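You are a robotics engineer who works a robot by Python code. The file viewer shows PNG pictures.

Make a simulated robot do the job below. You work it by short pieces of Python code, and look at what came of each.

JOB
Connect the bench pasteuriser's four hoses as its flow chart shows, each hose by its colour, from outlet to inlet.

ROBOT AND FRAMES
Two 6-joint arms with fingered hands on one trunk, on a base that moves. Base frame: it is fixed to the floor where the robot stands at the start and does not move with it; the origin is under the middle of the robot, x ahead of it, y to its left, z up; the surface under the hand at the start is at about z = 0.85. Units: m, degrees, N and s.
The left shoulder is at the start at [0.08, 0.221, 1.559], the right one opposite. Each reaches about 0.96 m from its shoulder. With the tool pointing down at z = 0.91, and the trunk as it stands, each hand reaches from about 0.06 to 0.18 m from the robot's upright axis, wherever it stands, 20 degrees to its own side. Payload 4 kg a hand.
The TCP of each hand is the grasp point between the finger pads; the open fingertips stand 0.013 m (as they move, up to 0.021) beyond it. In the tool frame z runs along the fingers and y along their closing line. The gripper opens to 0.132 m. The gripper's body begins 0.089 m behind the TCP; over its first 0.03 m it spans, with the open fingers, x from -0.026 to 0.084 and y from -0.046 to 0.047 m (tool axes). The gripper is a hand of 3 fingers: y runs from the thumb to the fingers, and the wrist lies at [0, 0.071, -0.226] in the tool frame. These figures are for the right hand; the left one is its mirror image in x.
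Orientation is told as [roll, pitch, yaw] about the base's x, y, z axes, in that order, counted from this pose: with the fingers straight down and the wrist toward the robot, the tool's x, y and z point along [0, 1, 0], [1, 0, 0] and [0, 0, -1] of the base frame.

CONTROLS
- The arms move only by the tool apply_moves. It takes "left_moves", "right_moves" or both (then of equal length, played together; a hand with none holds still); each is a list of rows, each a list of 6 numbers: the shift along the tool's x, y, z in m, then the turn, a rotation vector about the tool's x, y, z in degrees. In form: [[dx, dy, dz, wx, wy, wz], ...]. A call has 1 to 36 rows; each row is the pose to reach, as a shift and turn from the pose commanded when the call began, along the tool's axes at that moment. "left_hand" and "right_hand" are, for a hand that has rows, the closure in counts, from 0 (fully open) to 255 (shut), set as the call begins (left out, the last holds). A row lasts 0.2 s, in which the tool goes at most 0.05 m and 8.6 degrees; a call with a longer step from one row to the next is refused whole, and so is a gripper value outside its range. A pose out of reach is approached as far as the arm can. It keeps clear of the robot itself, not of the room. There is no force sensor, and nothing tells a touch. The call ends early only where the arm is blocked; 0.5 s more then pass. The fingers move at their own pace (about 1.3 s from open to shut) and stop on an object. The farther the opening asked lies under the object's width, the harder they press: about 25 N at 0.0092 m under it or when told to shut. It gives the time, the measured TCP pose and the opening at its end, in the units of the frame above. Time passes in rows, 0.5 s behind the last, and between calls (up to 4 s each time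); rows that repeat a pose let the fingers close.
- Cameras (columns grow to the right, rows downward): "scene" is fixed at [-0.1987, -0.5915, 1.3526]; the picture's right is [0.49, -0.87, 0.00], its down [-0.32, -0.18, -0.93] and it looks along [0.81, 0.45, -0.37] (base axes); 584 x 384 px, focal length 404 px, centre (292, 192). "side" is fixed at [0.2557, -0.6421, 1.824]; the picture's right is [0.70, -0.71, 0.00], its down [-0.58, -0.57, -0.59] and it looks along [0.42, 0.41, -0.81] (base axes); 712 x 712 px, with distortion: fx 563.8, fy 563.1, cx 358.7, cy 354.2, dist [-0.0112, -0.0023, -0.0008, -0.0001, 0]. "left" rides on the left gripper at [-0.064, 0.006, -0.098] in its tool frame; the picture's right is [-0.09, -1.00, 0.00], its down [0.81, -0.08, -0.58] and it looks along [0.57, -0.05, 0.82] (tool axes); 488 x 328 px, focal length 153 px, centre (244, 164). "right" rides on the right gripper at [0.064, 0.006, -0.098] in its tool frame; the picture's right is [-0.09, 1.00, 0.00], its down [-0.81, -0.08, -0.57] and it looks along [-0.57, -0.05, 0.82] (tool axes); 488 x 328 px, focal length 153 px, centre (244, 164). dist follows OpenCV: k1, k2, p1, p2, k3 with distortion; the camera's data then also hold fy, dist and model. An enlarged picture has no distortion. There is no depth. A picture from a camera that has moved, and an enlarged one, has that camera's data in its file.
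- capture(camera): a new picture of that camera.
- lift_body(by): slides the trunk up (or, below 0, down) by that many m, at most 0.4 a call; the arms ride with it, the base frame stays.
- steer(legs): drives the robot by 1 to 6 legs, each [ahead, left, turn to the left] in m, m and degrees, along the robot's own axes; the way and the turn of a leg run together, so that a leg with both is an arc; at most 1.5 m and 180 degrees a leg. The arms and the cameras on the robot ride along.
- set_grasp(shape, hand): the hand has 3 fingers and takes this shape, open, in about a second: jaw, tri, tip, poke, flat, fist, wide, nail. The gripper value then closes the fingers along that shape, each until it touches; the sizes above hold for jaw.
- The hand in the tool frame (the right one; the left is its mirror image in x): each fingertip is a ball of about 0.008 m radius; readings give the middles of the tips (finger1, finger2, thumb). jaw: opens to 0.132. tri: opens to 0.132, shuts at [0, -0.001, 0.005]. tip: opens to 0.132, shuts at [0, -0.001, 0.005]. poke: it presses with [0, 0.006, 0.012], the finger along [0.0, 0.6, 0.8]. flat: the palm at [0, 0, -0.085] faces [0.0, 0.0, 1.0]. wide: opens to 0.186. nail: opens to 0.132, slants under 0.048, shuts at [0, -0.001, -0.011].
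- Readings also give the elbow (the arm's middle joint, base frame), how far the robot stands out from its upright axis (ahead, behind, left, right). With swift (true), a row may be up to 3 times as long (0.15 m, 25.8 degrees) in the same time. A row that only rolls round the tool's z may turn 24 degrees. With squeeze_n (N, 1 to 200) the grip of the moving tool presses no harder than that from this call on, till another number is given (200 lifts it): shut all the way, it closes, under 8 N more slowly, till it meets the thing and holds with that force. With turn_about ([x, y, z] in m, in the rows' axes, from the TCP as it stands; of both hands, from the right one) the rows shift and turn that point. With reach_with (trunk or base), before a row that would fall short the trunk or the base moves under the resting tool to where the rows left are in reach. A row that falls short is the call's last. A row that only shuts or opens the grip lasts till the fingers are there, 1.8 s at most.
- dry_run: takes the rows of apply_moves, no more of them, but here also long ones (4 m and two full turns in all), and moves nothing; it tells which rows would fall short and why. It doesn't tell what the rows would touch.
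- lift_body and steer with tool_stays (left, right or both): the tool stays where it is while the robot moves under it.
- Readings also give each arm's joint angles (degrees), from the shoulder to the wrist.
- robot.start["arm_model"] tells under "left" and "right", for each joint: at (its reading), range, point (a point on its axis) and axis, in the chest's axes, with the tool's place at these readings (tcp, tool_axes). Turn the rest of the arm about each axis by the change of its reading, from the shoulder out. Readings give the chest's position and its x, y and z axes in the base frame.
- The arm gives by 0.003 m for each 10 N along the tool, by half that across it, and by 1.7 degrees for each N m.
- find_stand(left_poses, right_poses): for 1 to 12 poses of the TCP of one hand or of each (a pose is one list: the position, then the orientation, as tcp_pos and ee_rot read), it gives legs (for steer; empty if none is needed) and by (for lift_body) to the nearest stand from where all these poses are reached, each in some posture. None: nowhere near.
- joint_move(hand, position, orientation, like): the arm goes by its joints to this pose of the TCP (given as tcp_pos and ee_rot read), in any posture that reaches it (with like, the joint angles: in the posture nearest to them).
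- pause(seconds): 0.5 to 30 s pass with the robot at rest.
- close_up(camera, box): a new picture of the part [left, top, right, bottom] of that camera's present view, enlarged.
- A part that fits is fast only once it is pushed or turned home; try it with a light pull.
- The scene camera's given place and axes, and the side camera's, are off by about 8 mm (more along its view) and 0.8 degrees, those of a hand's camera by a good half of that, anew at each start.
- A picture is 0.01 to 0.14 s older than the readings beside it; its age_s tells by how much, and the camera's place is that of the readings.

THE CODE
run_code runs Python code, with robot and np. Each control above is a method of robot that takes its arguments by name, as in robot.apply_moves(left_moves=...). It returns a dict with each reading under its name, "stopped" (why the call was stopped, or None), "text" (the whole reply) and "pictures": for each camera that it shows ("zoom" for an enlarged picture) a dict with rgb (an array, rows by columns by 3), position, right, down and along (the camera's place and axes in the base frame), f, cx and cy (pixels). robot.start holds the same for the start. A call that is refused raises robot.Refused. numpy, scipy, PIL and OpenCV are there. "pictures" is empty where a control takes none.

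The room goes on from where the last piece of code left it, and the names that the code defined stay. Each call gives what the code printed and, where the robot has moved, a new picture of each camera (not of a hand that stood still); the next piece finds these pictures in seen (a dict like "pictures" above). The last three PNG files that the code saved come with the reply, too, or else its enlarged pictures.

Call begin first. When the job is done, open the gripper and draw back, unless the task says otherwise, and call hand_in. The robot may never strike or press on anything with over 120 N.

Request:
begin()

```text
The code runs in /workdir/runs/start0.
t: 0.0
left_tcp_pos: [0.6443, 0.1492, 0.9857]
left_ee_rot: [0.0, -0.1, 0.1]
left_opening: 0.1321
left_shape: jaw
left_fingertips: [[-0.0122, 0.074, 0.0046], [0.0121, 0.0735, 0.0047], [0.0005, -0.0749, 0.0044]]
left_joint angles: [-6.4, 55.9, 0.0, 11.5, 4.3, -107.0, 6.2]
left_elbow: [0.4108, 0.1846, 1.3809]
right_tcp_pos: [0.6004, -0.2203, 0.9427]
right_ee_rot: [0.0, 0.1, 0.0]
right_opening: 0.1319
right_shape: jaw
right_fingertips: [[0.0123, 0.0738, 0.0051], [-0.0113, 0.0739, 0.0051], [-0.0006, -0.0749, 0.0042]]
right_joint angles: [0.0, 38.7, 0.0, 37.5, 0.0, -116.0, 0.0]
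right_elbow: [0.3448, -0.218, 1.2882]
trunk travel left (down, up): [-0.811, 0.029]
robot x, y, heading: [0.0004, -0.0017, -0.2]
stands out: [0.772, 0.29, 0.3, 0.293]
chest position: [0.0062, -0.0, 1.5584]
chest axes: [[1.0, 0.0, -0.0038], [0.0, 1.0, 0.0002], [0.0038, -0.0002, 1.0]]
at 0 s; pictures: scene, right, left, side
```

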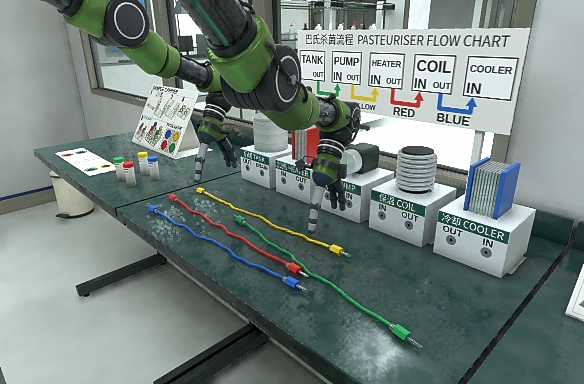

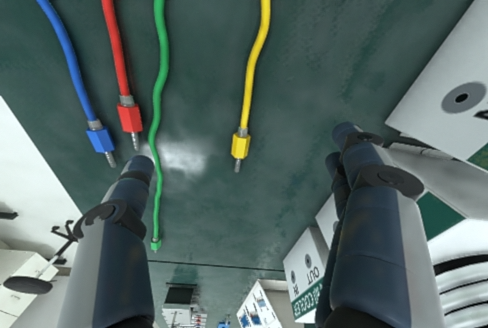

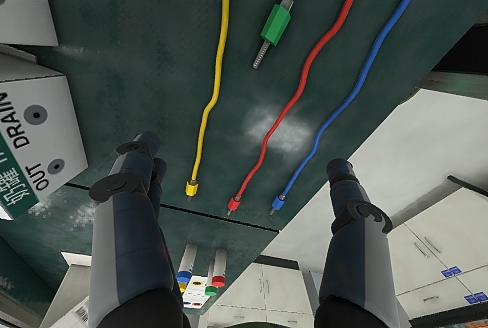

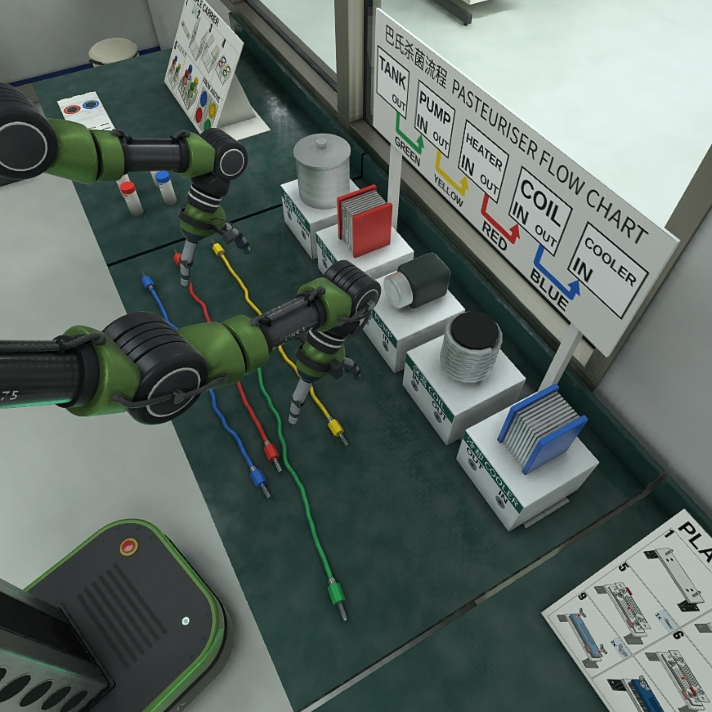

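```python
from PIL import Image
import json
print(robot.start.keys())
print(json.dumps(robot.start['arm_model'],default=str))
def sv(p,name):
    Image.fromarray(p['rgb']).save(name)
r=robot.close_up(camera='scene',box=[290,20,540,150]); sv(r['pictures']['zoom'],'a.png')
r=robot.close_up(camera='scene',box=[230,130,390,230]); sv(r['pictures']['zoom'],'b.png')
r=robot.close_up(camera='scene',box=[360,170,540,290]); sv(r['pictures']['zoom'],'c.png')
print({k:v for k,v in r['pictures']['zoom'].items() if k!='rgb'}, r['pictures']['zoom']['rgb'].shape)
```

```text
dict_keys(['stopped', 'text', 't', 'left_tcp_pos', 'left_ee_rot', 'left_opening', 'left_shape', 'left_fingertips', 'left_joint angles', 'left_elbow', 'right_tcp_pos', 'right_ee_rot', 'right_opening', 'right_shape', 'right_fingertips', 'right_joint angles', 'right_elbow', 'trunk travel left (down, up)', 'robot x, y, heading', 'stands out', 'chest position', 'chest axes', 'pictures', 'arm_model'])
{"left": {"at": [-6.38, 55.92, 0.0, 11.54, 4.27, -106.97, 6.16], "range": [[-107.0, 107.0], [-66.0, 124.0], [0.0, 0.0], [2.0, 147.0], [-164.0, 164.0], [-115.0, 115.0], [-172.0, 172.0]], "point": [[0.0736, 0.2212, 0.104], [0.074, 0.2212, 0.0004], [0.1669, 0.2108, -0.0623], [0.4045, 0.1843, -0.1771], [0.4908, 0.1746, -0.2537], [0.7046, 0.1507, -0.342], [0.6601, 0.1507, -0.396]], "axis": [[-0.0038, 0.0002, 1.0], [-0.1111, -0.9938, -0.0002], [0.0, 0.0, 0.0], [-0.1111, -0.9938, -0.0002], [-0.9194, 0.1027, 0.3798], [-0.0827, -0.9942, 0.0686], [0.6362, 0.0003, 0.7715]], "slides": [false, false, false, false, false, false, false], "tcp": [0.6358, 0.1507, -0.5682], "tool_axes": [[-0.0001, 1.0, -0.0003], [1.0, 0.0001, 0.0085], [0.0085, -0.0003, -1.0]]}, "right": {"at": [0.0, 38.65, 0.0, 37.51, 0.0, -116.02, 0.01], "range": [[-107.0,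 107.0], [-66.0, 124.0], [0.0, 0.0], [2.0, 147.0], [-164.0, 164.0], [-115.0, 115.0], [-172.0, 172.0]], "point": [[0.0736, -0.2205, 0.1041], [0.074, -0.2205, 0.0005], [0.1446, -0.2205, -0.0871], [0.3389, -0.2206, -0.2677], [0.4364, -0.2206, -0.3303], [0.6624, -0.2206, -0.3851], [0.6177, -0.2206, -0.439]], "axis": [[0.0038, -0.0002, -1.0], [0.0, -1.0, 0.0002], [0.0, 0.0, 0.0], [0.0, -1.0, 0.0002], [0.9719, 0.0, -0.2354], [0.0, -1.0, 0.0002], [-0.6379, -0.0002, -0.7701]], "slides": [false, false, false, false, false, false, false], "tcp": [0.5931, -0.2206, -0.6111], "tool_axes": [[0.0, 1.0, -0.0003], [1.0, 0.0, 0.0064], [0.0064, -0.0003, -1.0]]}}
{'position': array([-0.1987, -0.5915,  1.3526]), 'right': array([ 0.488 , -0.8728,  0.    ]), 'down': array([-0.322 , -0.1801, -0.9295]), 'along': array([ 0.8113,  0.4536, -0.3689]), 'f': 1292.7, 'cx': -213.6, 'cy': 70.4, 'age_s': 0.052} (384, 584, 3)
at 0 s; pictures: a.png, b.png, c.png
```

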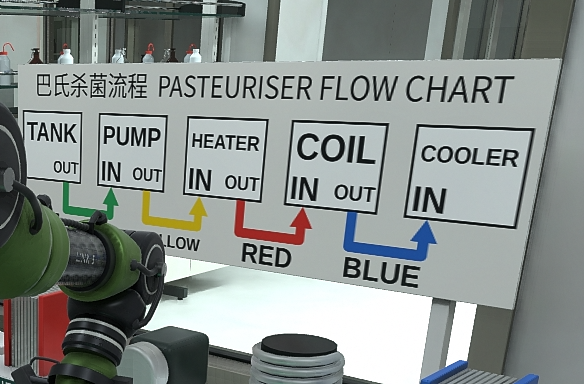

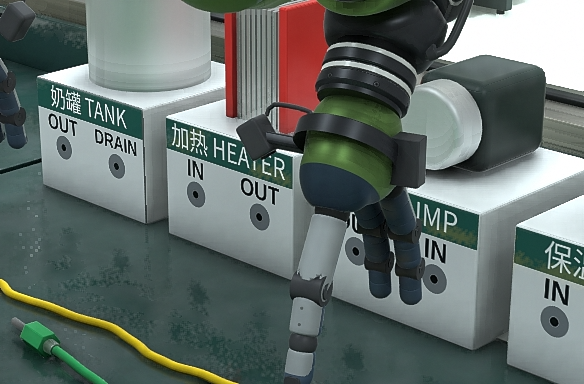

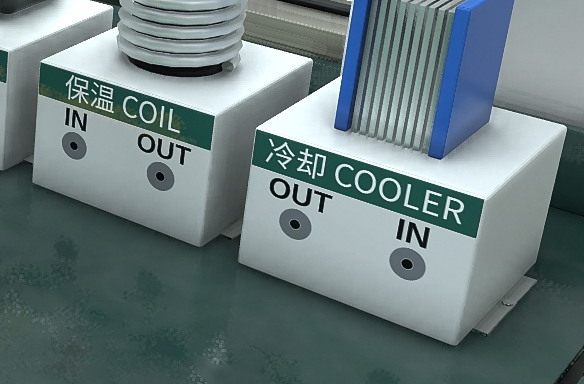

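```python
def zoom(cam,box,name=None):
    r=robot.close_up(camera=cam,box=box); p=r['pictures']['zoom']
    if name: sv(p,name)
    return p
z1=zoom('side',[230,400,370,540],'a.png')
z2=zoom('right',[60,70,280,220],'b.png')
z3=zoom('side',[130,220,270,360],'c.png')
S0=robot.start['pictures']
for k,p in S0.items(): print(k,{a:b for a,b in p.items() if a!='rgb'})
```

```text
scene {'position': array([-0.1987, -0.5915,  1.3526]), 'right': array([ 0.488 , -0.8728,  0.    ]), 'down': array([-0.322 , -0.1801, -0.9295]), 'along': array([ 0.8113,  0.4536, -0.3689]), 'f': 404.0, 'cx': 292.0, 'cy': 192.0, 'age_s': 0.052}
right {'position': array([ 0.6068, -0.1579,  1.0396]), 'right': array([ 0.9958, -0.0915, -0.001 ]), 'down': array([-0.0742, -0.8142,  0.5758]), 'along': array([-0.0535, -0.5733, -0.8176]), 'f': 152.7, 'cx': 244.0, 'cy': 164.0, 'age_s': 0.053}
left {'position': array([0.6499, 0.0876, 1.0829]), 'right': array([-9.956e-01, -9.380e-02, -5.000e-04]), 'down': array([-0.0771,  0.8153,  0.5739]), 'along': array([-0.0533,  0.5714, -0.819 ]), 'f': 152.7, 'cx': 244.0, 'cy': 164.0, 'age_s': 0.023}
side {'position': array([ 0.2557, -0.6421,  1.824 ]), 'right': array([ 0.7027, -0.7115,  0.    ]), 'down': array([-0.5757, -0.5686, -0.5876]), 'along': array([ 0.4181,  0.4129, -0.8092]), 'f': 563.8, 'cx': 358.7, 'cy': 354.2, 'fy': 563.1, 'dist': array([-0.0112, -0.0023, -0.0008, -0.0001,  0.    ]), 'model': 'radial', 'age_s': 0.042}
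at 0 s; pictures: a.png, b.png, c.png
```

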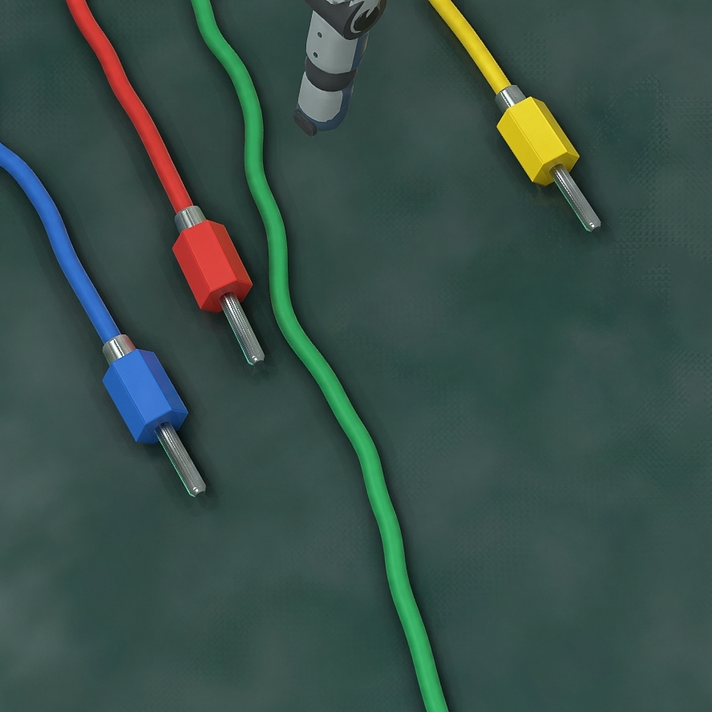

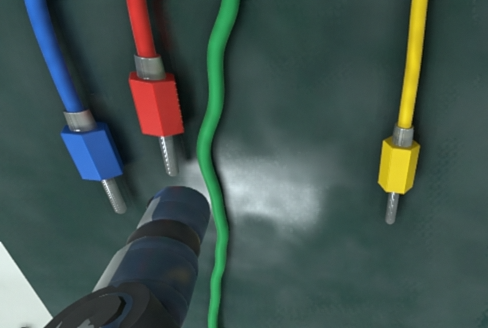

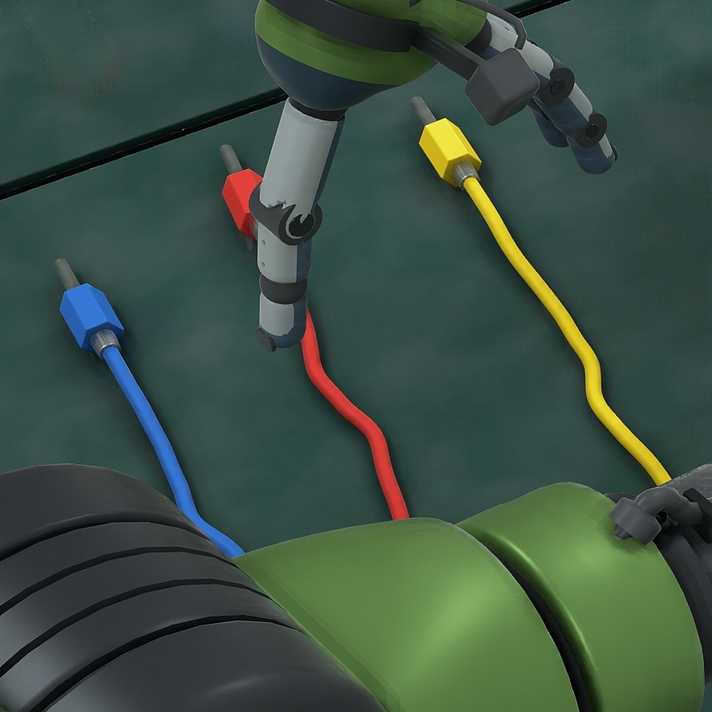

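```python
import cv2
from scipy.spatial.transform import Rotation as Rot
np.set_printoptions(precision=4,suppress=True,linewidth=150)
R0=np.array([[0,1,0],[1,0,0],[0,0,-1.]]).T
def rpy2R(r): return Rot.from_euler('xyz',r,degrees=True).as_matrix()@R0
def R2rpy(R): return Rot.from_matrix(R@R0.T).as_euler('xyz',degrees=True)
def ray(p,u,v):
    if 'dist' in p:
        K=np.array([[p['f'],0,p['cx']],[0,p['fy'],p['cy']],[0,0,1]])
        x,y=cv2.undistortPoints(np.array([[[u,v]]],float),K,np.array(p['dist']))[0,0]
    else: x,y=(u-p['cx'])/p['f'],(v-p['cy'])/p['f']
    d=x*np.array(p['right'])+y*np.array(p['down'])+np.array(p['along'])
    return np.array(p['position']),d/np.linalg.norm(d)
def onz(p,u,v,z):
    o,d=ray(p,u,v); return o+d*(z-o[2])/d[2]
def onx(p,u,v,x):
    o,d=ray(p,u,v); return o+d*(x-o[0])/d[0]
def tri(*obs):
    A=np.zeros((3,3));b=np.zeros(3);L=[]
    for p,u,v in obs:
        o,d=ray(p,u,v);M=np.eye(3)-np.outer(d,d);A+=M;b+=M@o;L.append((M,o))
    X=np.linalg.solve(A,b)
    return X,np.array([np.linalg.norm(M@(X-o)) for M,o in L])
def proj(p,X):
    d=np.array(X)-p['position'];x,y,z=d@p['right'],d@p['down'],d@p['along'];x/=z;y/=z
    if 'dist' in p:
        k1,k2,p1,p2,k3=p['dist'];r2=x*x+y*y;s=1+k1*r2+k2*r2*r2
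        x,y=x*s+2*p1*x*y+p2*(r2+2*x*x),y*s+p1*(r2+2*y*y)+2*p2*x*y
    return np.array([p['cx']+p['f']*x,p['cy']+p.get('fy',p['f'])*y])
sc,sd,rc,lc=S0['scene'],S0['side'],S0['right'],S0['left']
print('yellow R',tri((sc,336,249),(sd,337,428),(rc,240,146)))
print('red R',tri((sc,293,268),(sd,271,453),(rc,131,118)))
print('blue R',tri((sc,290,282),(sd,259,477),(rc,101,139)))
print('green R',tri((sc,400,333),(sd,337,593),(rc,156,245)))
print('yellow L',tri((sc,200,190),(sd,218,249),(lc,191,188)))
print('red L',tri((sc,173,197),(sd,178,259),(lc,234,203)))
print('blue L',tri((sc,152,207),(sd,148,283),(lc,278,202)))
print('green L',tri((sc,240,219),(lc,276,24)))
print('cooler in',tri((sc,487,251),(sd,501,502)))
print('cooler out',tri((sc,451,239),(sd,475,468)))
print('coil out',tri((sc,409,224),(sd,440,418)))
print('coil in',tri((sc,381,215),(sd,417,387)))
z1=zoom('side',[390,340,550,540],'a.png')
```

```text
yellow R (array([ 0.5961, -0.2555,  0.8662]), array([0.0118, 0.008 , 0.0053]))
red R (array([ 0.4745, -0.206 ,  0.8668]), array([0.0109, 0.0079, 0.0031]))
blue R (array([ 0.4262, -0.227 ,  0.8673]), array([0.0104, 0.0074, 0.0036]))
green R (array([ 0.3859, -0.4726,  0.8685]), array([0.0091, 0.0094, 0.0018]))
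yellow L (array([0.7314, 0.2905, 0.8749]), array([0.0148, 0.0098, 0.005 ]))
red L (array([0.6477, 0.3298, 0.8726]), array([0.0153, 0.0131, 0.0024]))
blue L (array([0.5569, 0.3215, 0.8707]), array([0.011 , 0.0103, 0.0021]))
green L (array([0.6242, 0.0477, 0.8609]), array([0.0097, 0.0097]))
cooler in (array([ 0.6744, -0.5749,  0.9135]), array([0.0115, 0.0115]))
cooler out (array([ 0.6938, -0.5017,  0.9129]), array([0.0075, 0.0075]))
coil out (array([ 0.7285, -0.3957,  0.9118]), array([0.0093, 0.0093]))
coil in (array([ 0.7516, -0.3185,  0.9091]), array([0.0081, 0.0081]))
at 0 s; pictures: a.png
```

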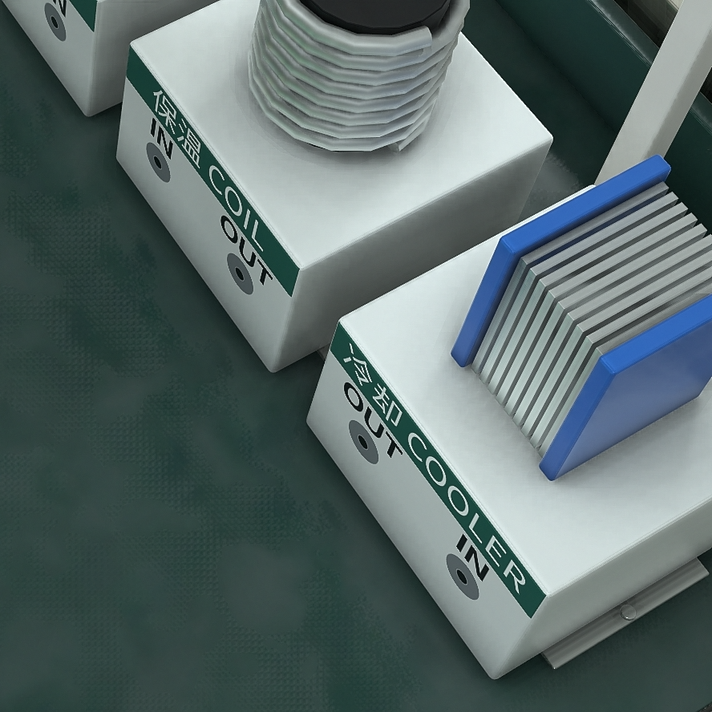

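```python
ST=dict(robot.start)
def upd(r):
    global ST
    for k,v in r.items():
        if k not in('pictures','text'): ST[k]=v
    if r.get('stopped'): print('STOPPED:',r['stopped'])
    return r
def pose(h): return np.array(ST[h+'_tcp_pos'],float),rpy2R(ST[h+'_ee_rot'])
def rows_to(h,wps,v=0.03,w=6.0,n=None,p0=None,Rs=None):
    P,R=pose(h)
    if p0 is not None: P,R=p0,Rs
    rows=[];pc,Rc=P,R
    for (p,Rt) in wps:
        p=np.array(p,float)
        if Rt is None: Rt=Rc
        rv=Rot.from_matrix(Rc.T@Rt).as_rotvec()
        k=n or max(1,int(np.ceil(max(np.linalg.norm(p-pc)/v,np.degrees(np.linalg.norm(rv))/w))))
        for i in range(1,k+1):
            s=i/k;pi=pc+(p-pc)*s;Ri=Rc@Rot.from_rotvec(rv*s).as_matrix()
            rows.append(list(R.T@(pi-P))+list(Rot.from_matrix(R.T@Ri).as_rotvec(degrees=True)))
        pc,Rc=p,Rt
    return [[float(x) for x in r] for r in rows]
def show(h=None):
    for a in ([h] if h else ['left','right']):
        print(a,np.array(ST[a+'_tcp_pos']),ST[a+'_ee_rot'],'open',ST[a+'_opening'],'q',ST[a+'_joint angles'])
def go(h,p,R=None,v=0.03,w=6.0,grip=None,quiet=False,**kw):
    rows=rows_to(h,[(p,R)],v,w)
    assert len(rows)<=36,len(rows)
    a={h+'_moves':rows}
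    if grip is not None:a[h+'_hand']=int(grip)
    r=upd(robot.apply_moves(**a,**kw))
    if not quiet: show(h)
    return r
def go2(pl,Rl,pr,Rr,v=0.03,w=6.0,**kw):
    n=max(len(rows_to('left',[(pl,Rl)],v,w)),len(rows_to('right',[(pr,Rr)],v,w)))
    r=upd(robot.apply_moves(left_moves=rows_to('left',[(pl,Rl)],n=n),right_moves=rows_to('right',[(pr,Rr)],n=n),**kw)); show(); return r
AM=robot.start['arm_model']
def fk(h,q,pts=False):
    m=AM[h];R=np.eye(3);t=np.zeros(3);P=[]
    for i in range(7):
        a=np.array(m['axis'][i]);p=np.array(m['point'][i]);P.append(R@p+t)
        if np.linalg.norm(a)<.5: continue
        Ri=Rot.from_rotvec(a/np.linalg.norm(a)*np.radians(q[i]-m['at'][i])).as_matrix()
        t=R@(p-Ri@p)+t;R=R@Ri
    out=(R@np.array(m['tcp'])+t,R@np.array(m['tool_axes']).T)
    return out+(P,) if pts else out
from scipy.optimize import least_squares
def ik(h,p,R,chest=None,q0=None):
    if chest is None: c,A=np.array(ST['chest position']),np.array(ST['chest axes']).T
    else: c,A=chest
    pl=A.T@(np.array(p)-c);Rl=A.T@R
    idx=[0,1,3,4,5,6];rg=np.array(AM[h]['range'])[idx]
    q=np.array(q0 if q0 is not None else ST[h+'_joint angles'],float)
    def f(x):
        qq=np.zeros(7);qq[idx]=x;a,b=fk(h,qq)
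        return np.r_[(a-pl)*1000,Rot.from_matrix(Rl.T@b).as_rotvec(degrees=True)*3]
    s=least_squares(f,np.clip(q[idx],rg[:,0]+.1,rg[:,1]-.1),bounds=(rg[:,0],rg[:,1]))
    qq=np.zeros(7);qq[idx]=s.x
    return qq.round(1),round(float(np.linalg.norm(s.fun)),1)
for u,v in [(108,265),(175,423),(297,711)]: print('front edge',onz(sd,u,v,0.85))
for u,v in [(108,265),(280,206),(300,711),(667,475)]: print('side edge',onz(sd,u,v,0.85))
r=upd(robot.lift_body(by=0.0)) if False else None
print(ik('right',[0.5,-0.25,1.1],rpy2R([0,0,60])), ik('left',[0.55,0.25,1.1],rpy2R([0,0,-80])))
r=go2([0.55,0.22,1.1],rpy2R([0,-10,-10]),[0.52,-0.22,1.08],rpy2R([0,-10,10]))
print(r['text'])
```

```text
front edge [0.5226 0.4736 0.85  ]
front edge [ 0.3865 -0.006   0.85  ]
front edge [ 0.2339 -0.5364  0.85  ]
side edge [0.5226 0.4736 0.85  ]
side edge [0.9574 0.343  0.85  ]
side edge [ 0.237  -0.5395  0.85  ]
side edge [ 0.9632 -0.7469  0.85  ]
(array([  -2.9,   61.9,    0. ,    2. ,  -34.4, -115. ,  -62.5]), 124.4) (array([  -5.2,   64.3,    0. ,    2. ,  -39.9, -108.1,  -74. ]), 107.7)
left [0.6414 0.1528 0.987 ] [0.0, 0.0, 0.1] open 0.1321 q [-6.3, 60.0, 0.0, 3.1, 4.1, -102.8, 5.7]
right [ 0.6008 -0.2205  0.943 ] [0.0, 0.1, 0.0] open 0.1319 q [0.0, 38.8, 0.0, 37.2, 0.0, -116.0, 0.0]
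t: 0.9
left_tcp_pos: [0.6414, 0.1528, 0.987]
left_ee_rot: [0.0, 0.0, 0.1]
left_opening: 0.1321
left_shape: jaw
left_fingertips: [[-0.0122, 0.074, 0.0046], [0.0121, 0.0735, 0.0047], [0.0005, -0.0749, 0.0044]]
left_joint angles: [-6.3, 60.0, 0.0, 3.1, 4.1, -102.8, 5.7]
left_elbow: [0.4235, 0.1835, 1.4021]
left hand out of reach, approached as far as the arm can: row 1 (row 1: joint 3 at its end (1 is at the shoulder); short by 0.024 m and 2.0 degrees)
right_tcp_pos: [0.6008, -0.2205, 0.943]
right_ee_rot: [0.0, 0.1, 0.0]
right_opening: 0.1319
right_shape: jaw
right_fingertips: [[0.0123, 0.0738, 0.0051], [-0.0113, 0.0739, 0.0051], [-0.0006, -0.0749, 0.0042]]
right_joint angles: [0.0, 38.8, 0.0, 37.2, 0.0, -116.0, 0.0]
right_elbow: [0.3437, -0.2211, 1.2881]
right hand out of reach, approached as far as the arm can: row 1 (row 1: joint 5 at its end (1 is at the shoulder); short by 0.026 m and 2.0 degrees)
left joints allow a turn about the tool's z of: [20.0, -10.0]
right joints allow a turn about the tool's z of: [170.0, -170.0]
trunk travel left (down, up): [-0.811, 0.029]
robot x, y, heading: [0.0004, -0.0017, -0.2]
stands out: [0.77, 0.29, 0.299, 0.293]
chest position: [0.0062, -0.0001, 1.5584]
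chest axes: [[1.0, 0.0, -0.0039], [0.0, 1.0, 0.0003], [0.0039, -0.0003, 1.0]]
at 1 s; pictures: scene, side
```

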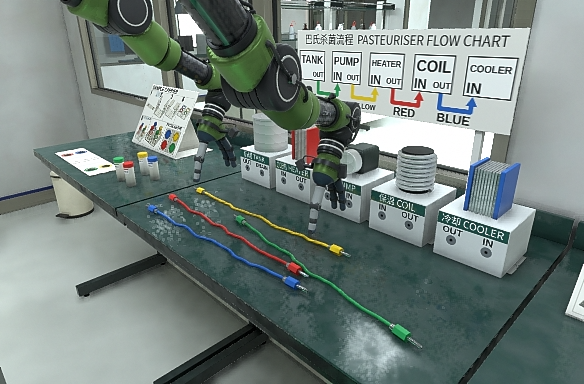

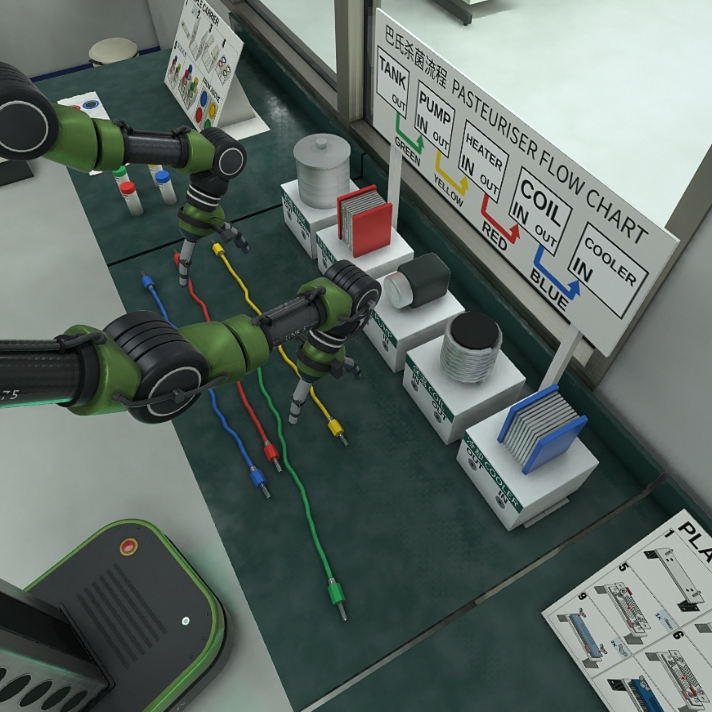

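```python
def Rg(h,head,tilt=0.,roll=0.):
    # plug heading (deg, base), tilt: fingers lean toward the plug tip; camera behind the plug
    a=np.array([np.cos(np.radians(head)),np.sin(np.radians(head)),0]);t=np.radians(tilt)
    z=np.array([0,0,-1.])*np.cos(t)+a*np.sin(t)
    f=a*np.cos(t)+np.array([0,0,1.])*np.sin(t)
    x=-f if h=='right' else f
    R=np.array([x,np.cross(z,x),z]).T
    return Rot.from_rotvec(a*np.radians(roll)).as_matrix()@R
def ikm(h,p,R,chest=None):
    best=[]
    for q0 in ([0,40,0,40,0,-90,0],[0,40,0,40,0,-60,120],[0,40,0,40,0,-60,-120],[0,20,0,70,60,-70,0],[0,20,0,70,-60,-70,0]):
        q,e=ik(h,p,R,chest,q0)
        if e<1: return q,e
        best.append((e,q))
    e,q=min(best,key=lambda t:t[0]);return q,e
import time;t0=time.time()
ch=(np.array([0.006,0,1.558]),np.eye(3))
for name,head,z,tilt in [('insert',0,0.91,15),('insert high',0,0.98,15),('pick R-pointing',-90,0.865,15),('pick R high',-90,0.94,15),('pick L-pointing',90,0.865,15)]:
    print(name)
    for x in (0.3,0.4,0.5,0.6,0.7):
        s=''
        for y in (-0.45,-0.25,-0.05,0.15):
            q,e=ikm('right',[x,y,z],Rg('right',head,tilt),ch)
            s+=(' %-38s'%(str([int(v) for v in q[[0,1,3,4,5,6]]]) if e<1 else 'X %d'%e))
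        print(x,s)
print(time.time()-t0)
```

```text
insert
0.3  [44, -23, 107, -25, -48, -118]         [-14, -31, 112, -42, -81, -63]         [-56, -13, 100, -34, -112, -34]        X 4                                   
0.4  [31, -11, 98, -32, -57, -105]          [-9, -17, 103, -42, -81, -70]          [-42, -3, 90, -38, -104, -46]          [-59, 23, 55, -31, -107, -27]         
0.5  [23, 2, 83, -35, -61, -97]             [-6, -2, 89, -42, -80, -73]            [-33, 9, 76, -40, -97, -51]            [-50, 39, 27, -34, -93, -27]          
0.6  [19, 18, 63, -38, -60, -90]            [-5, 13, 69, -42, -77, -71]            [-27, 25, 53, -41, -88, -51]           X 32                                  
0.7  X 3                                    [-4, 36, 33, -45, -66, -62]            X 18                                   X 77                                  
insert high
0.3  [44, -24, 119, -21, -59, -124]         [-14, -33, 125, -42, -89, -70]         X 17                                   X 40                                  
0.4  [31, -11, 110, -29, -67, -112]         [-9, -18, 115, -41, -90, -78]          [-42, -4, 102, -41, -113, -54]         X 13                                  
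0.5  [23, 1, 96, -32, -70, -105]            [-6, -2, 101, -41, -89, -81]           [-33, 8, 89, -42, -106, -59]           [-50, 32, 53, -36, -108, -38]         
0.6  [19, 16, 77, -35, -70, -98]            [-5, 12, 83, -41, -86, -80]            [-27, 22, 69, -41, -98, -60]           X 7                                   
0.7  [15, 35, 48, -39, -63, -88]            [-4, 30, 56, -41, -78, -74]            [-23, 43, 32, -42, -84, -53]           X 51                                  
pick R-pointing
0.3  [30, -4, 84, -31, -108, -27]           X 16                                   X 12                                   [-56, 29, 37, 25, -101, 58]           
0.4  [23, 9, 67, -27, -109, -19]            X 16                                   X 6                                    X 17                                  
0.5  [19, 29, 36, -24, -101, -11]           [-3, 22, 49, -10, -112, 8]             [-25, 40, 15, 5, -99, 29]              X 52                                  
0.6  X 35                                   X 23                                   X 43                                   X 93                                  
0.7  X 87                                   X 74                                   X 93                                   X 140                                 
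pick R high
0.3  X 10                                   X 47                                   X 49                                   X 7                                   
0.4  X 20                                   X 54                                   X 54                                   [-47, 37, 36, 21, -111, 54]           
0.5  X 10                                   X 47                                   X 25                                   X 26                                  
0.6  X 7                                    [-2, 42, 27, -10, -111, 8]             X 17                                   X 67                                  
0.7  X 59                                   X 47                                   X 66                                   X 113                                 
pick L-pointing
0.3  [62, -6, 86, 43, -75, 113]             [30, -28, 103, 40, -50, 135]           [-37, -26, 102, -22, -37, -123]        [-64, -3, 82, -37, -54, -94]          
0.4  [49, 2, 76, 42, -66, 122]              [19, -15, 94, 32, -47, 150]            [-24, -14, 93, -8, -37, -145]          [-51, 5, 73, -31, -46, -107]          
0.5  [39, 14, 61, 41, -57, 128]             [14, -1, 80, 29, -45, 156]             [-17, 0, 79, 0, -37, -156]             [-41, 17, 56, -27, -37, -116]         
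0.6  [32, 35, 27, 48, -43, 122]             [11, 15, 59, 29, -40, 157]             [-14, 16, 58, 3, -32, -162]            X 3                                   
0.7  X 44                                   X 8                                    X 11                                   X 60                                  
12.179215669631958
at 1 s; pictures: none, as the robot has not moved
```

```python
def chk(h,wps,v=0.03,w=6.,verbose=True):
    P,R=pose(h);q=np.array(ST[h+'_joint angles']);ok=True
    rows=rows_to(h,wps,v,w)
    for i,r in enumerate(rows):
        p=P+R@np.array(r[:3]);Ri=R@Rot.from_rotvec(r[3:],degrees=True).as_matrix()
        q,e=ik(h,p,Ri,None,q)
        if e>1: ok=False
        if verbose and (e>1 or i==len(rows)-1): print(h,i,p,q,e)
    return ok
wl=[([0.60,0.17,0.99],rpy2R([0,-20,-25])),([0.48,0.25,1.03],Rg('left',0,30))]
wr=[([0.59,-0.22,0.95],rpy2R([0,-15,20])),([0.48,-0.25,1.03],Rg('right',0,30))]
print(chk('left',wl),chk('right',wr))
for h,w_ in (('left',wl),('right',wr)):
    print(robot.dry_run(**{h+'_moves':rows_to(h,w_)})['text'])
```

```text
left 0 [0.6345 0.1557 0.9875] [  -6.3   60.2    0.     2.     1.8 -101.1    1.7] 8.5
left 1 [0.6276 0.1585 0.988 ] [  -6.3   59.9    0.     2.    -0.3 -100.7   -2.3] 20.2
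left 2 [0.6207 0.1614 0.9885] [  -6.2   59.7    0.     2.    -2.2 -100.2   -6.4] 32.1
left 3 [0.6138 0.1643 0.989 ] [ -6.   59.4   0.    2.   -3.9 -99.5 -10.7] 44.0
left 4 [0.6069 0.1671 0.9895] [ -5.7  59.1   0.    2.   -5.5 -98.7 -15.2] 55.8
left 5 [0.6  0.17 0.99] [ -5.2  58.9   0.    2.   -6.7 -97.7 -20. ] 67.6
left 6 [0.59   0.1767 0.9933] [ -6.   58.7   0.    2.  -10.8 -98.6 -22.5] 76.5
left 7 [0.58   0.1833 0.9967] [ -6.9  58.6   0.    2.  -15.  -99.5 -24.9] 85.7
left 8 [0.57 0.19 1.  ] [  -7.8   58.3    0.     2.   -19.  -100.3  -27.1] 95.2
left 9 [0.56   0.1967 1.0033] [  -8.8   57.9    0.     2.   -23.1 -101.   -29.2] 104.9
left 10 [0.55   0.2033 1.0067] [  -9.9   57.4    0.     2.   -27.2 -101.7  -31. ] 114.8
left 11 [0.54 0.21 1.01] [ -11.1   56.7    0.     2.   -31.3 -102.4  -32.6] 124.8
left 12 [0.53   0.2167 1.0133] [ -12.4   55.9    0.     2.   -35.5 -103.   -33.7] 135.1
left 13 [0.52   0.2233 1.0167] [ -13.9   54.9    0.     2.   -39.8 -103.8  -34.4] 145.4
left 14 [0.51 0.23 1.02] [ -15.5   53.6    0.     2.   -44.2 -104.6  -34.5] 155.7
left 15 [0.5    0.2367 1.0233] [ -17.5   52.     0.     2.   -48.9 -105.5  -33.7] 165.9
left 16 [0.49   0.2433 1.0267] [ -19.7   50.     0.     2.   -54.  -106.7  -31.7] 176.0
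left 17 [0.48 0.25 1.03] [ -22.3   47.3    0.     2.   -59.4 -108.2  -28.1] 185.7
right 0 [ 0.5986 -0.2204  0.9444] [  -0.2   36.7    0.    41.1   -2.1 -115.    -4.2] 3.2
right 1 [ 0.5965 -0.2203  0.9458] [  -0.4   32.3    0.    49.1   -4.1 -115.    -8.5] 5.3
right 2 [ 0.5943 -0.2202  0.9472] [  -0.5   28.2    0.    56.8   -5.9 -115.   -12.9] 3.6
right 17 [ 0.48 -0.25  1.03] [ -8.2 -13.7   0.  116.7 -44.2 -82.5 -73. ] 0.0
False False
left hand would fall short: row 1, 2, 3, 4, 5, 6, 7, 8, 9, 10, 11, 12, 13, 14, 15, 16, 17, 18 (row 1: joint 3 at its end (1 is at the shoulder); short by 0.008 m and 5.0 degrees; another posture of the arm reaches the last pose; with reach_with the robot looks for a place from which the rows are in reach)
left fingertips at the last pose, as now bent (base frame): [[0.468, 0.176, 1.022], [0.489, 0.176, 1.034], [0.479, 0.325, 1.029]]
right hand would fall short: row 1, 2, 3, 4, 5, 6, 7, 8, 9, 10, 11, 12, 13, 14, 15, 16, 17, 18 (row 1: joint 5 at its end (1 is at the shoulder); short by 0.004 m and 4.0 degrees; another posture of the arm reaches the last pose; with reach_with the robot looks for a place from which the rows are in reach)
right fingertips at the last pose, as now bent (base frame): [[0.468, -0.176, 1.021], [0.489, -0.176, 1.033], [0.478, -0.325, 1.028]]
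at 1 s; pictures: scene, side
```

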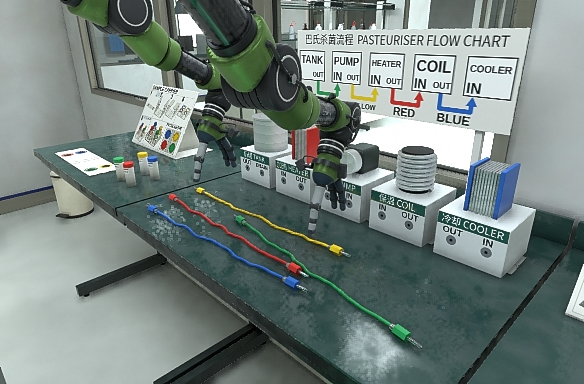

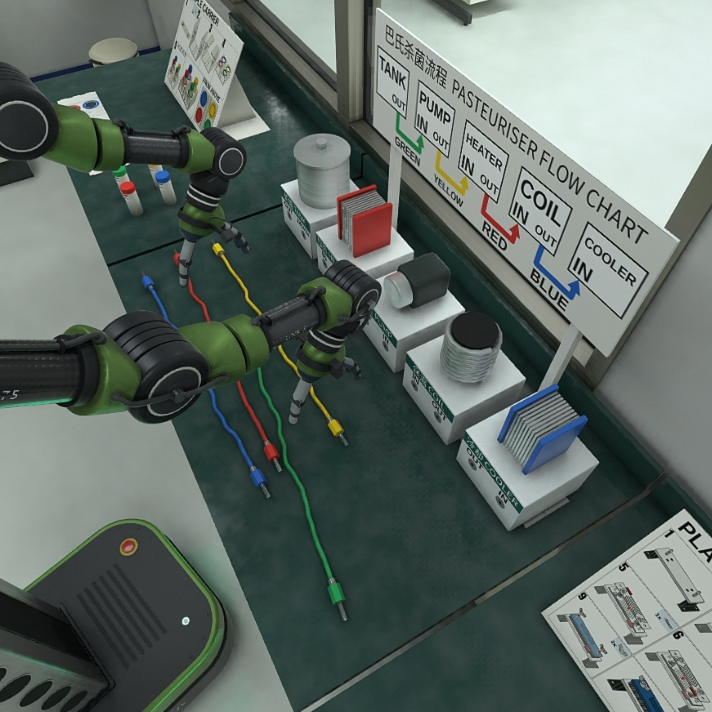

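```python
def chestT(): return np.array(ST['chest position']),np.array(ST['chest axes']).T
def jpath(h,q1,n=8):
    c,A=chestT();q0=np.array(ST[h+'_joint angles'])
    for s in np.linspace(0,1,n):
        p,R=fk(h,q0+(q1-q0)*s);p=c+A@p;R=A@R
        print(h,p,(p+R@[0,.08,.01]),(p+R@[0,-.08,.01]))
ql,e=ikm('left',[0.48,0.25,1.03],Rg('left',0,30));print(ql,e);jpath('left',ql)
qr,e=ikm('right',[0.48,-0.25,1.03],Rg('right',0,30));print(qr,e);jpath('right',qr)
```

```text
[ -8.3 -13.7   0.  116.7 -44.2 -82.6 -72.9] 0.0
left [0.6376 0.1519 0.9896] [0.7176 0.1519 0.9797] [0.5576 0.152  0.9795]
left [0.656  0.1572 0.9509] [0.7348 0.14   0.9532] [0.5802 0.1737 0.9288]
left [0.6585 0.1641 0.9267] [0.7306 0.13   0.9386] [0.5917 0.1967 0.8956]
left [0.6457 0.1734 0.9172] [0.7068 0.1237 0.9347] [0.5916 0.221  0.8811]
left [0.6192 0.186  0.9225] [0.6663 0.1232 0.9406] [0.5802 0.2466 0.8863]
left [0.581  0.2028 0.9428] [0.613  0.1301 0.9563] [0.5579 0.2734 0.9115]
left [0.5336 0.2242 0.9785] [0.5511 0.1456 0.9827] [0.5256 0.3014 0.9567]
left [0.4795 0.2501 1.0298] [0.4845 0.1701 1.0211] [0.4845 0.3301 1.0212]
[ -8.2 -13.7   0.  116.7 -44.2 -82.5 -73. ] 0.0
right [ 0.5967 -0.2205  0.9449] [ 0.6767 -0.2205  0.9349] [ 0.5167 -0.2205  0.9349]
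right [ 0.6002 -0.2195  0.927 ] [ 0.6792 -0.2038  0.9283] [ 0.5239 -0.2348  0.9059]
right [ 0.5963 -0.2189  0.92  ] [ 0.6696 -0.187   0.9301] [ 0.528  -0.25    0.8906]
right [ 0.5849 -0.2194  0.9233] [ 0.6483 -0.1721  0.9386] [ 0.5283 -0.2657  0.8893]
right [ 0.5666 -0.2221  0.9363] [ 0.6168 -0.161   0.9523] [ 0.5244 -0.2817  0.9021]
right [ 0.5421 -0.2276  0.9584] [ 0.5772 -0.156   0.9704] [ 0.516  -0.2978  0.9286]
right [ 0.5127 -0.2368  0.9895] [ 0.5322 -0.1586  0.9929] [ 0.5027 -0.314   0.9685]
right [ 0.4796 -0.2501  1.0297] [ 0.4845 -0.1701  1.021 ] [ 0.4847 -0.3301  1.0211]
at 1 s; pictures: none, as the robot has not moved
```

```python
wr=[([0.585,-0.22,0.955],rpy2R([0,-25,15])),([0.48,-0.25,1.03],Rg('right',0,30))]
print(chk('right',wr))
print(robot.dry_run(right_moves=rows_to('right',wr))['text'])
r=upd(robot.lift_body(by=0.025))
r=upd(robot.joint_move(hand='left',position=[0.48,0.25,1.06],orientation=[float(v) for v in R2rpy(Rg('left',0,30))],like=[float(v) for v in ql]))
show()
```

```text
right 0 [ 0.5976 -0.2204  0.9454] [  -0.1   34.1    0.    45.9   -1.4 -115.    -3.3] 5.2
right 1 [ 0.5945 -0.2203  0.9478] [  -0.    27.4    0.    58.3   -2.6 -115.    -6.7] 4.1
right 17 [ 0.48 -0.25  1.03] [ -8.2 -13.7   0.  116.7 -44.2 -82.5 -73. ] 0.0
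False
right hand would fall short: row 1, 2, 3, 4, 5, 6, 7, 8, 9, 10, 11, 12, 13, 14, 15, 16, 17, 18 (row 1: joint 5 at its end (1 is at the shoulder); short by 0.005 m and 5.0 degrees; another posture of the arm reaches the last pose; with reach_with the robot looks for a place from which the rows are in reach)
right fingertips at the last pose, as now bent (base frame): [[0.468, -0.176, 1.021], [0.489, -0.176, 1.033], [0.478, -0.325, 1.028]]
left [0.4805 0.251  1.0597] [29.9, -0.2, -90.0] open 0.1321 q [-8.1, -13.8, 0.0, 117.8, -43.9, -83.2, -73.6]
right [ 0.6002 -0.2212  0.9673] [0.0, 0.1, 0.0] open 0.1319 q [0.0, 39.3, 0.0, 36.2, 0.0, -115.5, 0.0]
at 6 s; pictures: scene, right, left, side
```

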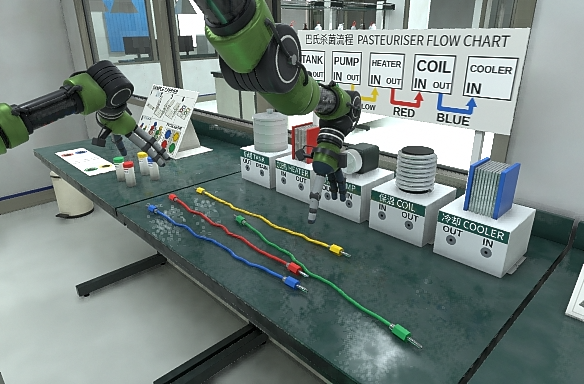

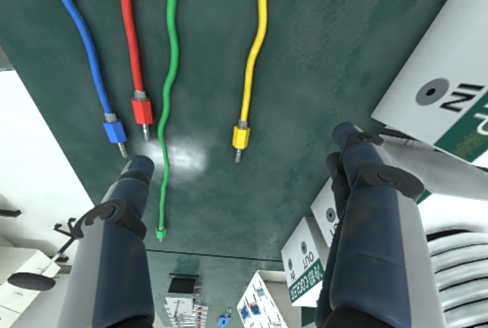

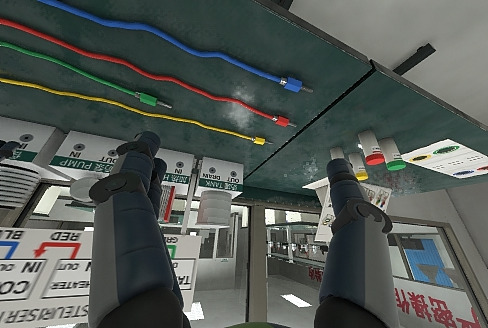

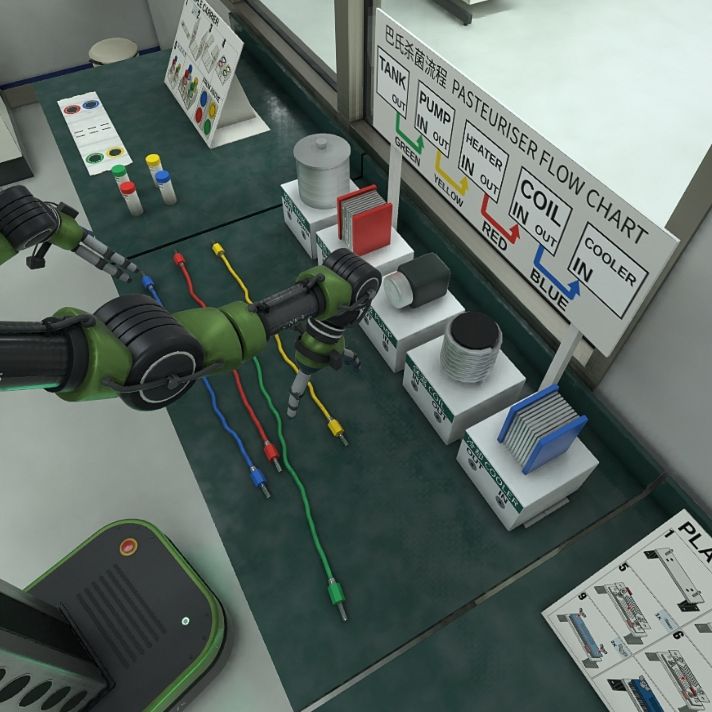

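```python
def jrows(h,q1,n=20,lift=0.):
    c,A=chestT();q0=np.array(ST[h+'_joint angles']);W=[]
    pa,Ra=fk(h,q0);off=pose(h)[0]-(c+A@pa)
    for s in np.linspace(0,1,n+1)[1:]:
        q=q0+(q1-q0)*s;q[1]+=lift*np.sin(np.pi*s)
        p,R=fk(h,q);W.append((c+A@p+off*(1-s),A@R))
    return W
W=jrows('right',qr,20,2.5)
print(np.array([w[0] for w in W]))
rows=rows_to('right',W,n=1)
d=robot.dry_run(right_moves=rows);print(d['text'])
if 'fall short' not in d['text']:
    r=upd(robot.apply_moves(right_moves=rows));show()
```

```text
[[ 0.6064 -0.2208  0.9634]
 [ 0.6116 -0.2203  0.9608]
 [ 0.6157 -0.2198  0.9595]
 [ 0.6187 -0.2193  0.9592]
 [ 0.6202 -0.2189  0.9599]
 [ 0.6203 -0.2185  0.9615]
 [ 0.6189 -0.2183  0.9638]
 [ 0.616  -0.2183  0.9668]
 [ 0.6114 -0.2185  0.9704]
 [ 0.6053 -0.219   0.9745]
 [ 0.5976 -0.2199  0.9792]
 [ 0.5885 -0.2213  0.9845]
 [ 0.578  -0.223   0.9903]
 [ 0.5662 -0.2253  0.9969]
 [ 0.5534 -0.2281  1.0042]
 [ 0.5396 -0.2315  1.0124]
 [ 0.525  -0.2355  1.0215]
 [ 0.5097 -0.24    1.0317]
 [ 0.494  -0.2451  1.0431]
 [ 0.4781 -0.2508  1.0558]]
every row is in reach
right fingertips at the last pose, as now bent (base frame): [[0.468, -0.177, 1.047], [0.489, -0.177, 1.059], [0.479, -0.326, 1.054]]
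left [0.48   0.2507 1.0598] [30.2, 0.0, -90.0] open 0.1321 q [-8.3, -13.7, 0.0, 117.5, -44.2, -83.0, -73.3]
right [ 0.4774 -0.2502  1.0585] [-30.1, 0.3, 89.9] open 0.1319 q [-8.5, -14.4, 0.0, 117.7, -44.5, -82.8, -72.9]
at 11 s; pictures: scene, right, side
```

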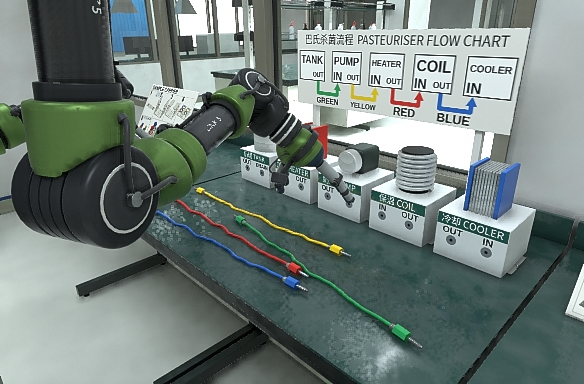

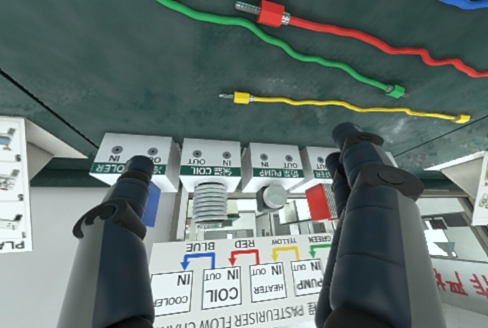

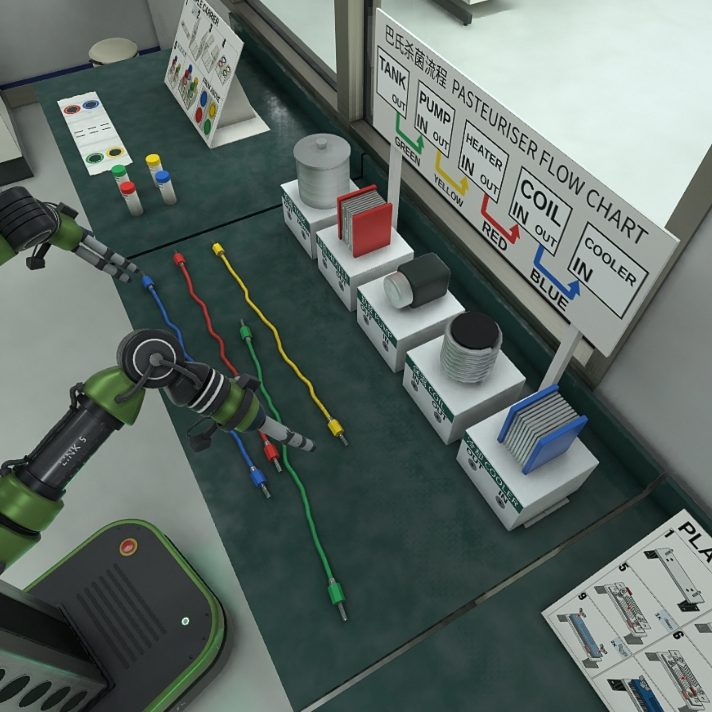

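```python
HEAD=-16.0
nB=np.array([np.cos(np.radians(HEAD)),np.sin(np.radians(HEAD)),0]);lB=np.array([-nB[1],nB[0],0]);zB=np.array([0,0,1.])
def B(d,s,z): return d*nB+s*lB+z*zB
def toB(p): return np.array([p@nB,p@lB,p[2]])
for u,v in [(165,260),(77,292),(265,338),(155,383)]: print(toB(onz(sc,u,v,0.03)))
print(ST['stands out'],ST['right_elbow'])
z1=zoom('scene',[0,200,300,384],'a.png')
z2=zoom('side',[270,180,420,370],'b.png')
z3=zoom('right',[80,110,350,220],'c.png')
```

```text
[0.9489 1.4839 0.03  ]
[0.442  1.5179 0.03  ]
[0.9356 0.5253 0.03  ]
[0.4487 0.6443 0.03  ]
[0.505, 0.29, 0.337, 0.337] [0.0264, -0.2308, 1.209]
at 11 s; pictures: a.png, b.png, c.png
```

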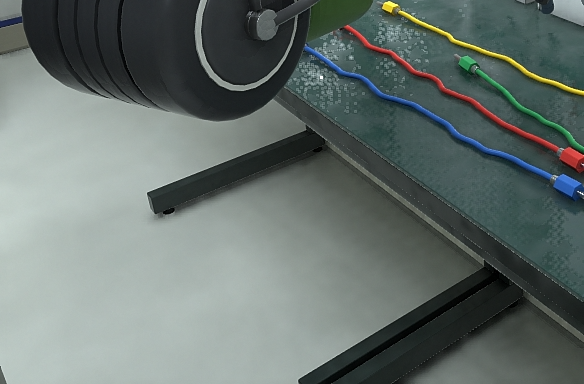

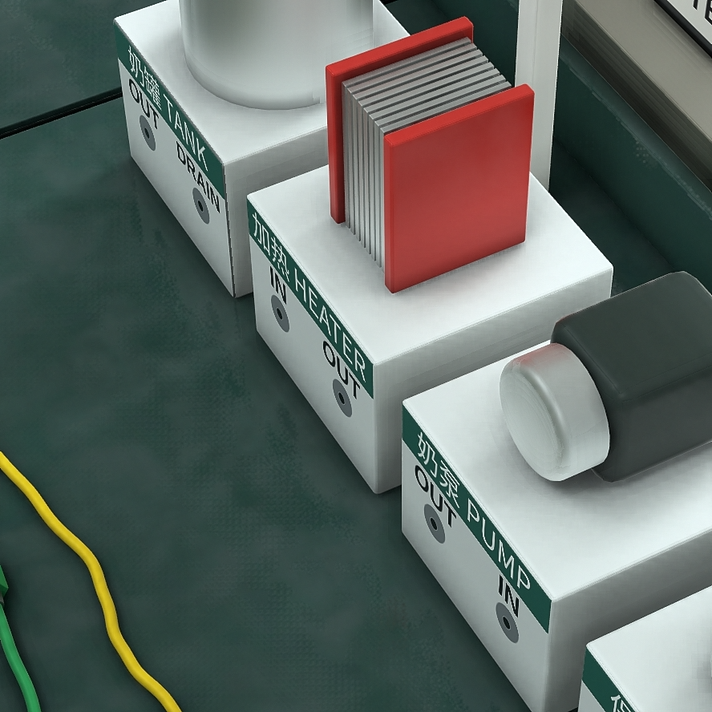

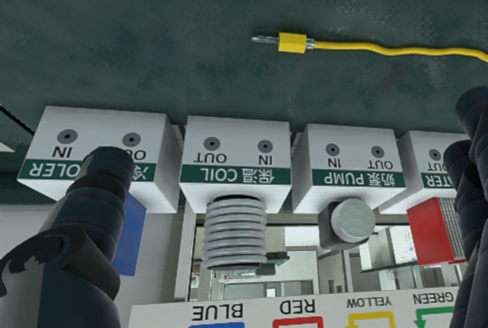

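```python
def drive(d,s,head=HEAD,**kw):
    x,y,hh=ST['robot x, y, heading'];t=B(d,s,0)[:2]-[x,y];a=np.radians(hh)
    f=float(t@[np.cos(a),np.sin(a)]);l=float(t@[-np.sin(a),np.cos(a)])
    legs=[]
    if np.hypot(f,l)>0.01: legs.append([f,l,0.])
    if abs(head-hh)>1: legs.append([0,0,float(head-hh)])
    r=upd(robot.steer(legs=legs,**kw));x,y,hh=ST['robot x, y, heading'];print('base',toB(np.array([x,y,0])),hh);return r
r=upd(robot.steer(legs=[[0,0,-15.8]]))
r=drive(0.11,0.08)
print(r['text'])
```

```text
base [0.1123 0.0863 0.    ] -15.8
t: 14.7
left_tcp_pos: [0.6616, 0.1578, 1.0599]
left_ee_rot: [30.1, 0.0, -105.9]
left_opening: 0.1321
left_shape: jaw
left_fingertips: [[-0.0122, 0.074, 0.0046], [0.0121, 0.0735, 0.0047], [0.0005, -0.0749, 0.0044]]
left_joint angles: [-8.3, -13.7, 0.0, 117.5, -44.2, -83.0, -73.3]
left_elbow: [0.2217, 0.2656, 1.2085]
right_tcp_pos: [0.5188, -0.3229, 1.0595]
right_ee_rot: [-30.2, 0.2, 74.0]
right_opening: 0.1319
right_shape: jaw
right_fingertips: [[0.0123, 0.0738, 0.0051], [-0.0113, 0.0739, 0.0051], [-0.0006, -0.0749, 0.0042]]
right_joint angles: [-8.5, -14.6, 0.0, 117.9, -44.5, -82.8, -72.8]
right_elbow: [0.0916, -0.1784, 1.2122]
trunk travel left (down, up): [-0.836, 0.004]
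robot x, y, heading: [0.1317, 0.052, -15.8]
stands out: [0.504, 0.29, 0.336, 0.338]
chest position: [0.1322, 0.0485, 1.5836]
chest axes: [[0.9615, -0.2747, 0.0], [0.2747, 0.9615, 0.0008], [-0.0002, -0.0007, 1.0]]
at 15 s; pictures: scene, right, left, side
```

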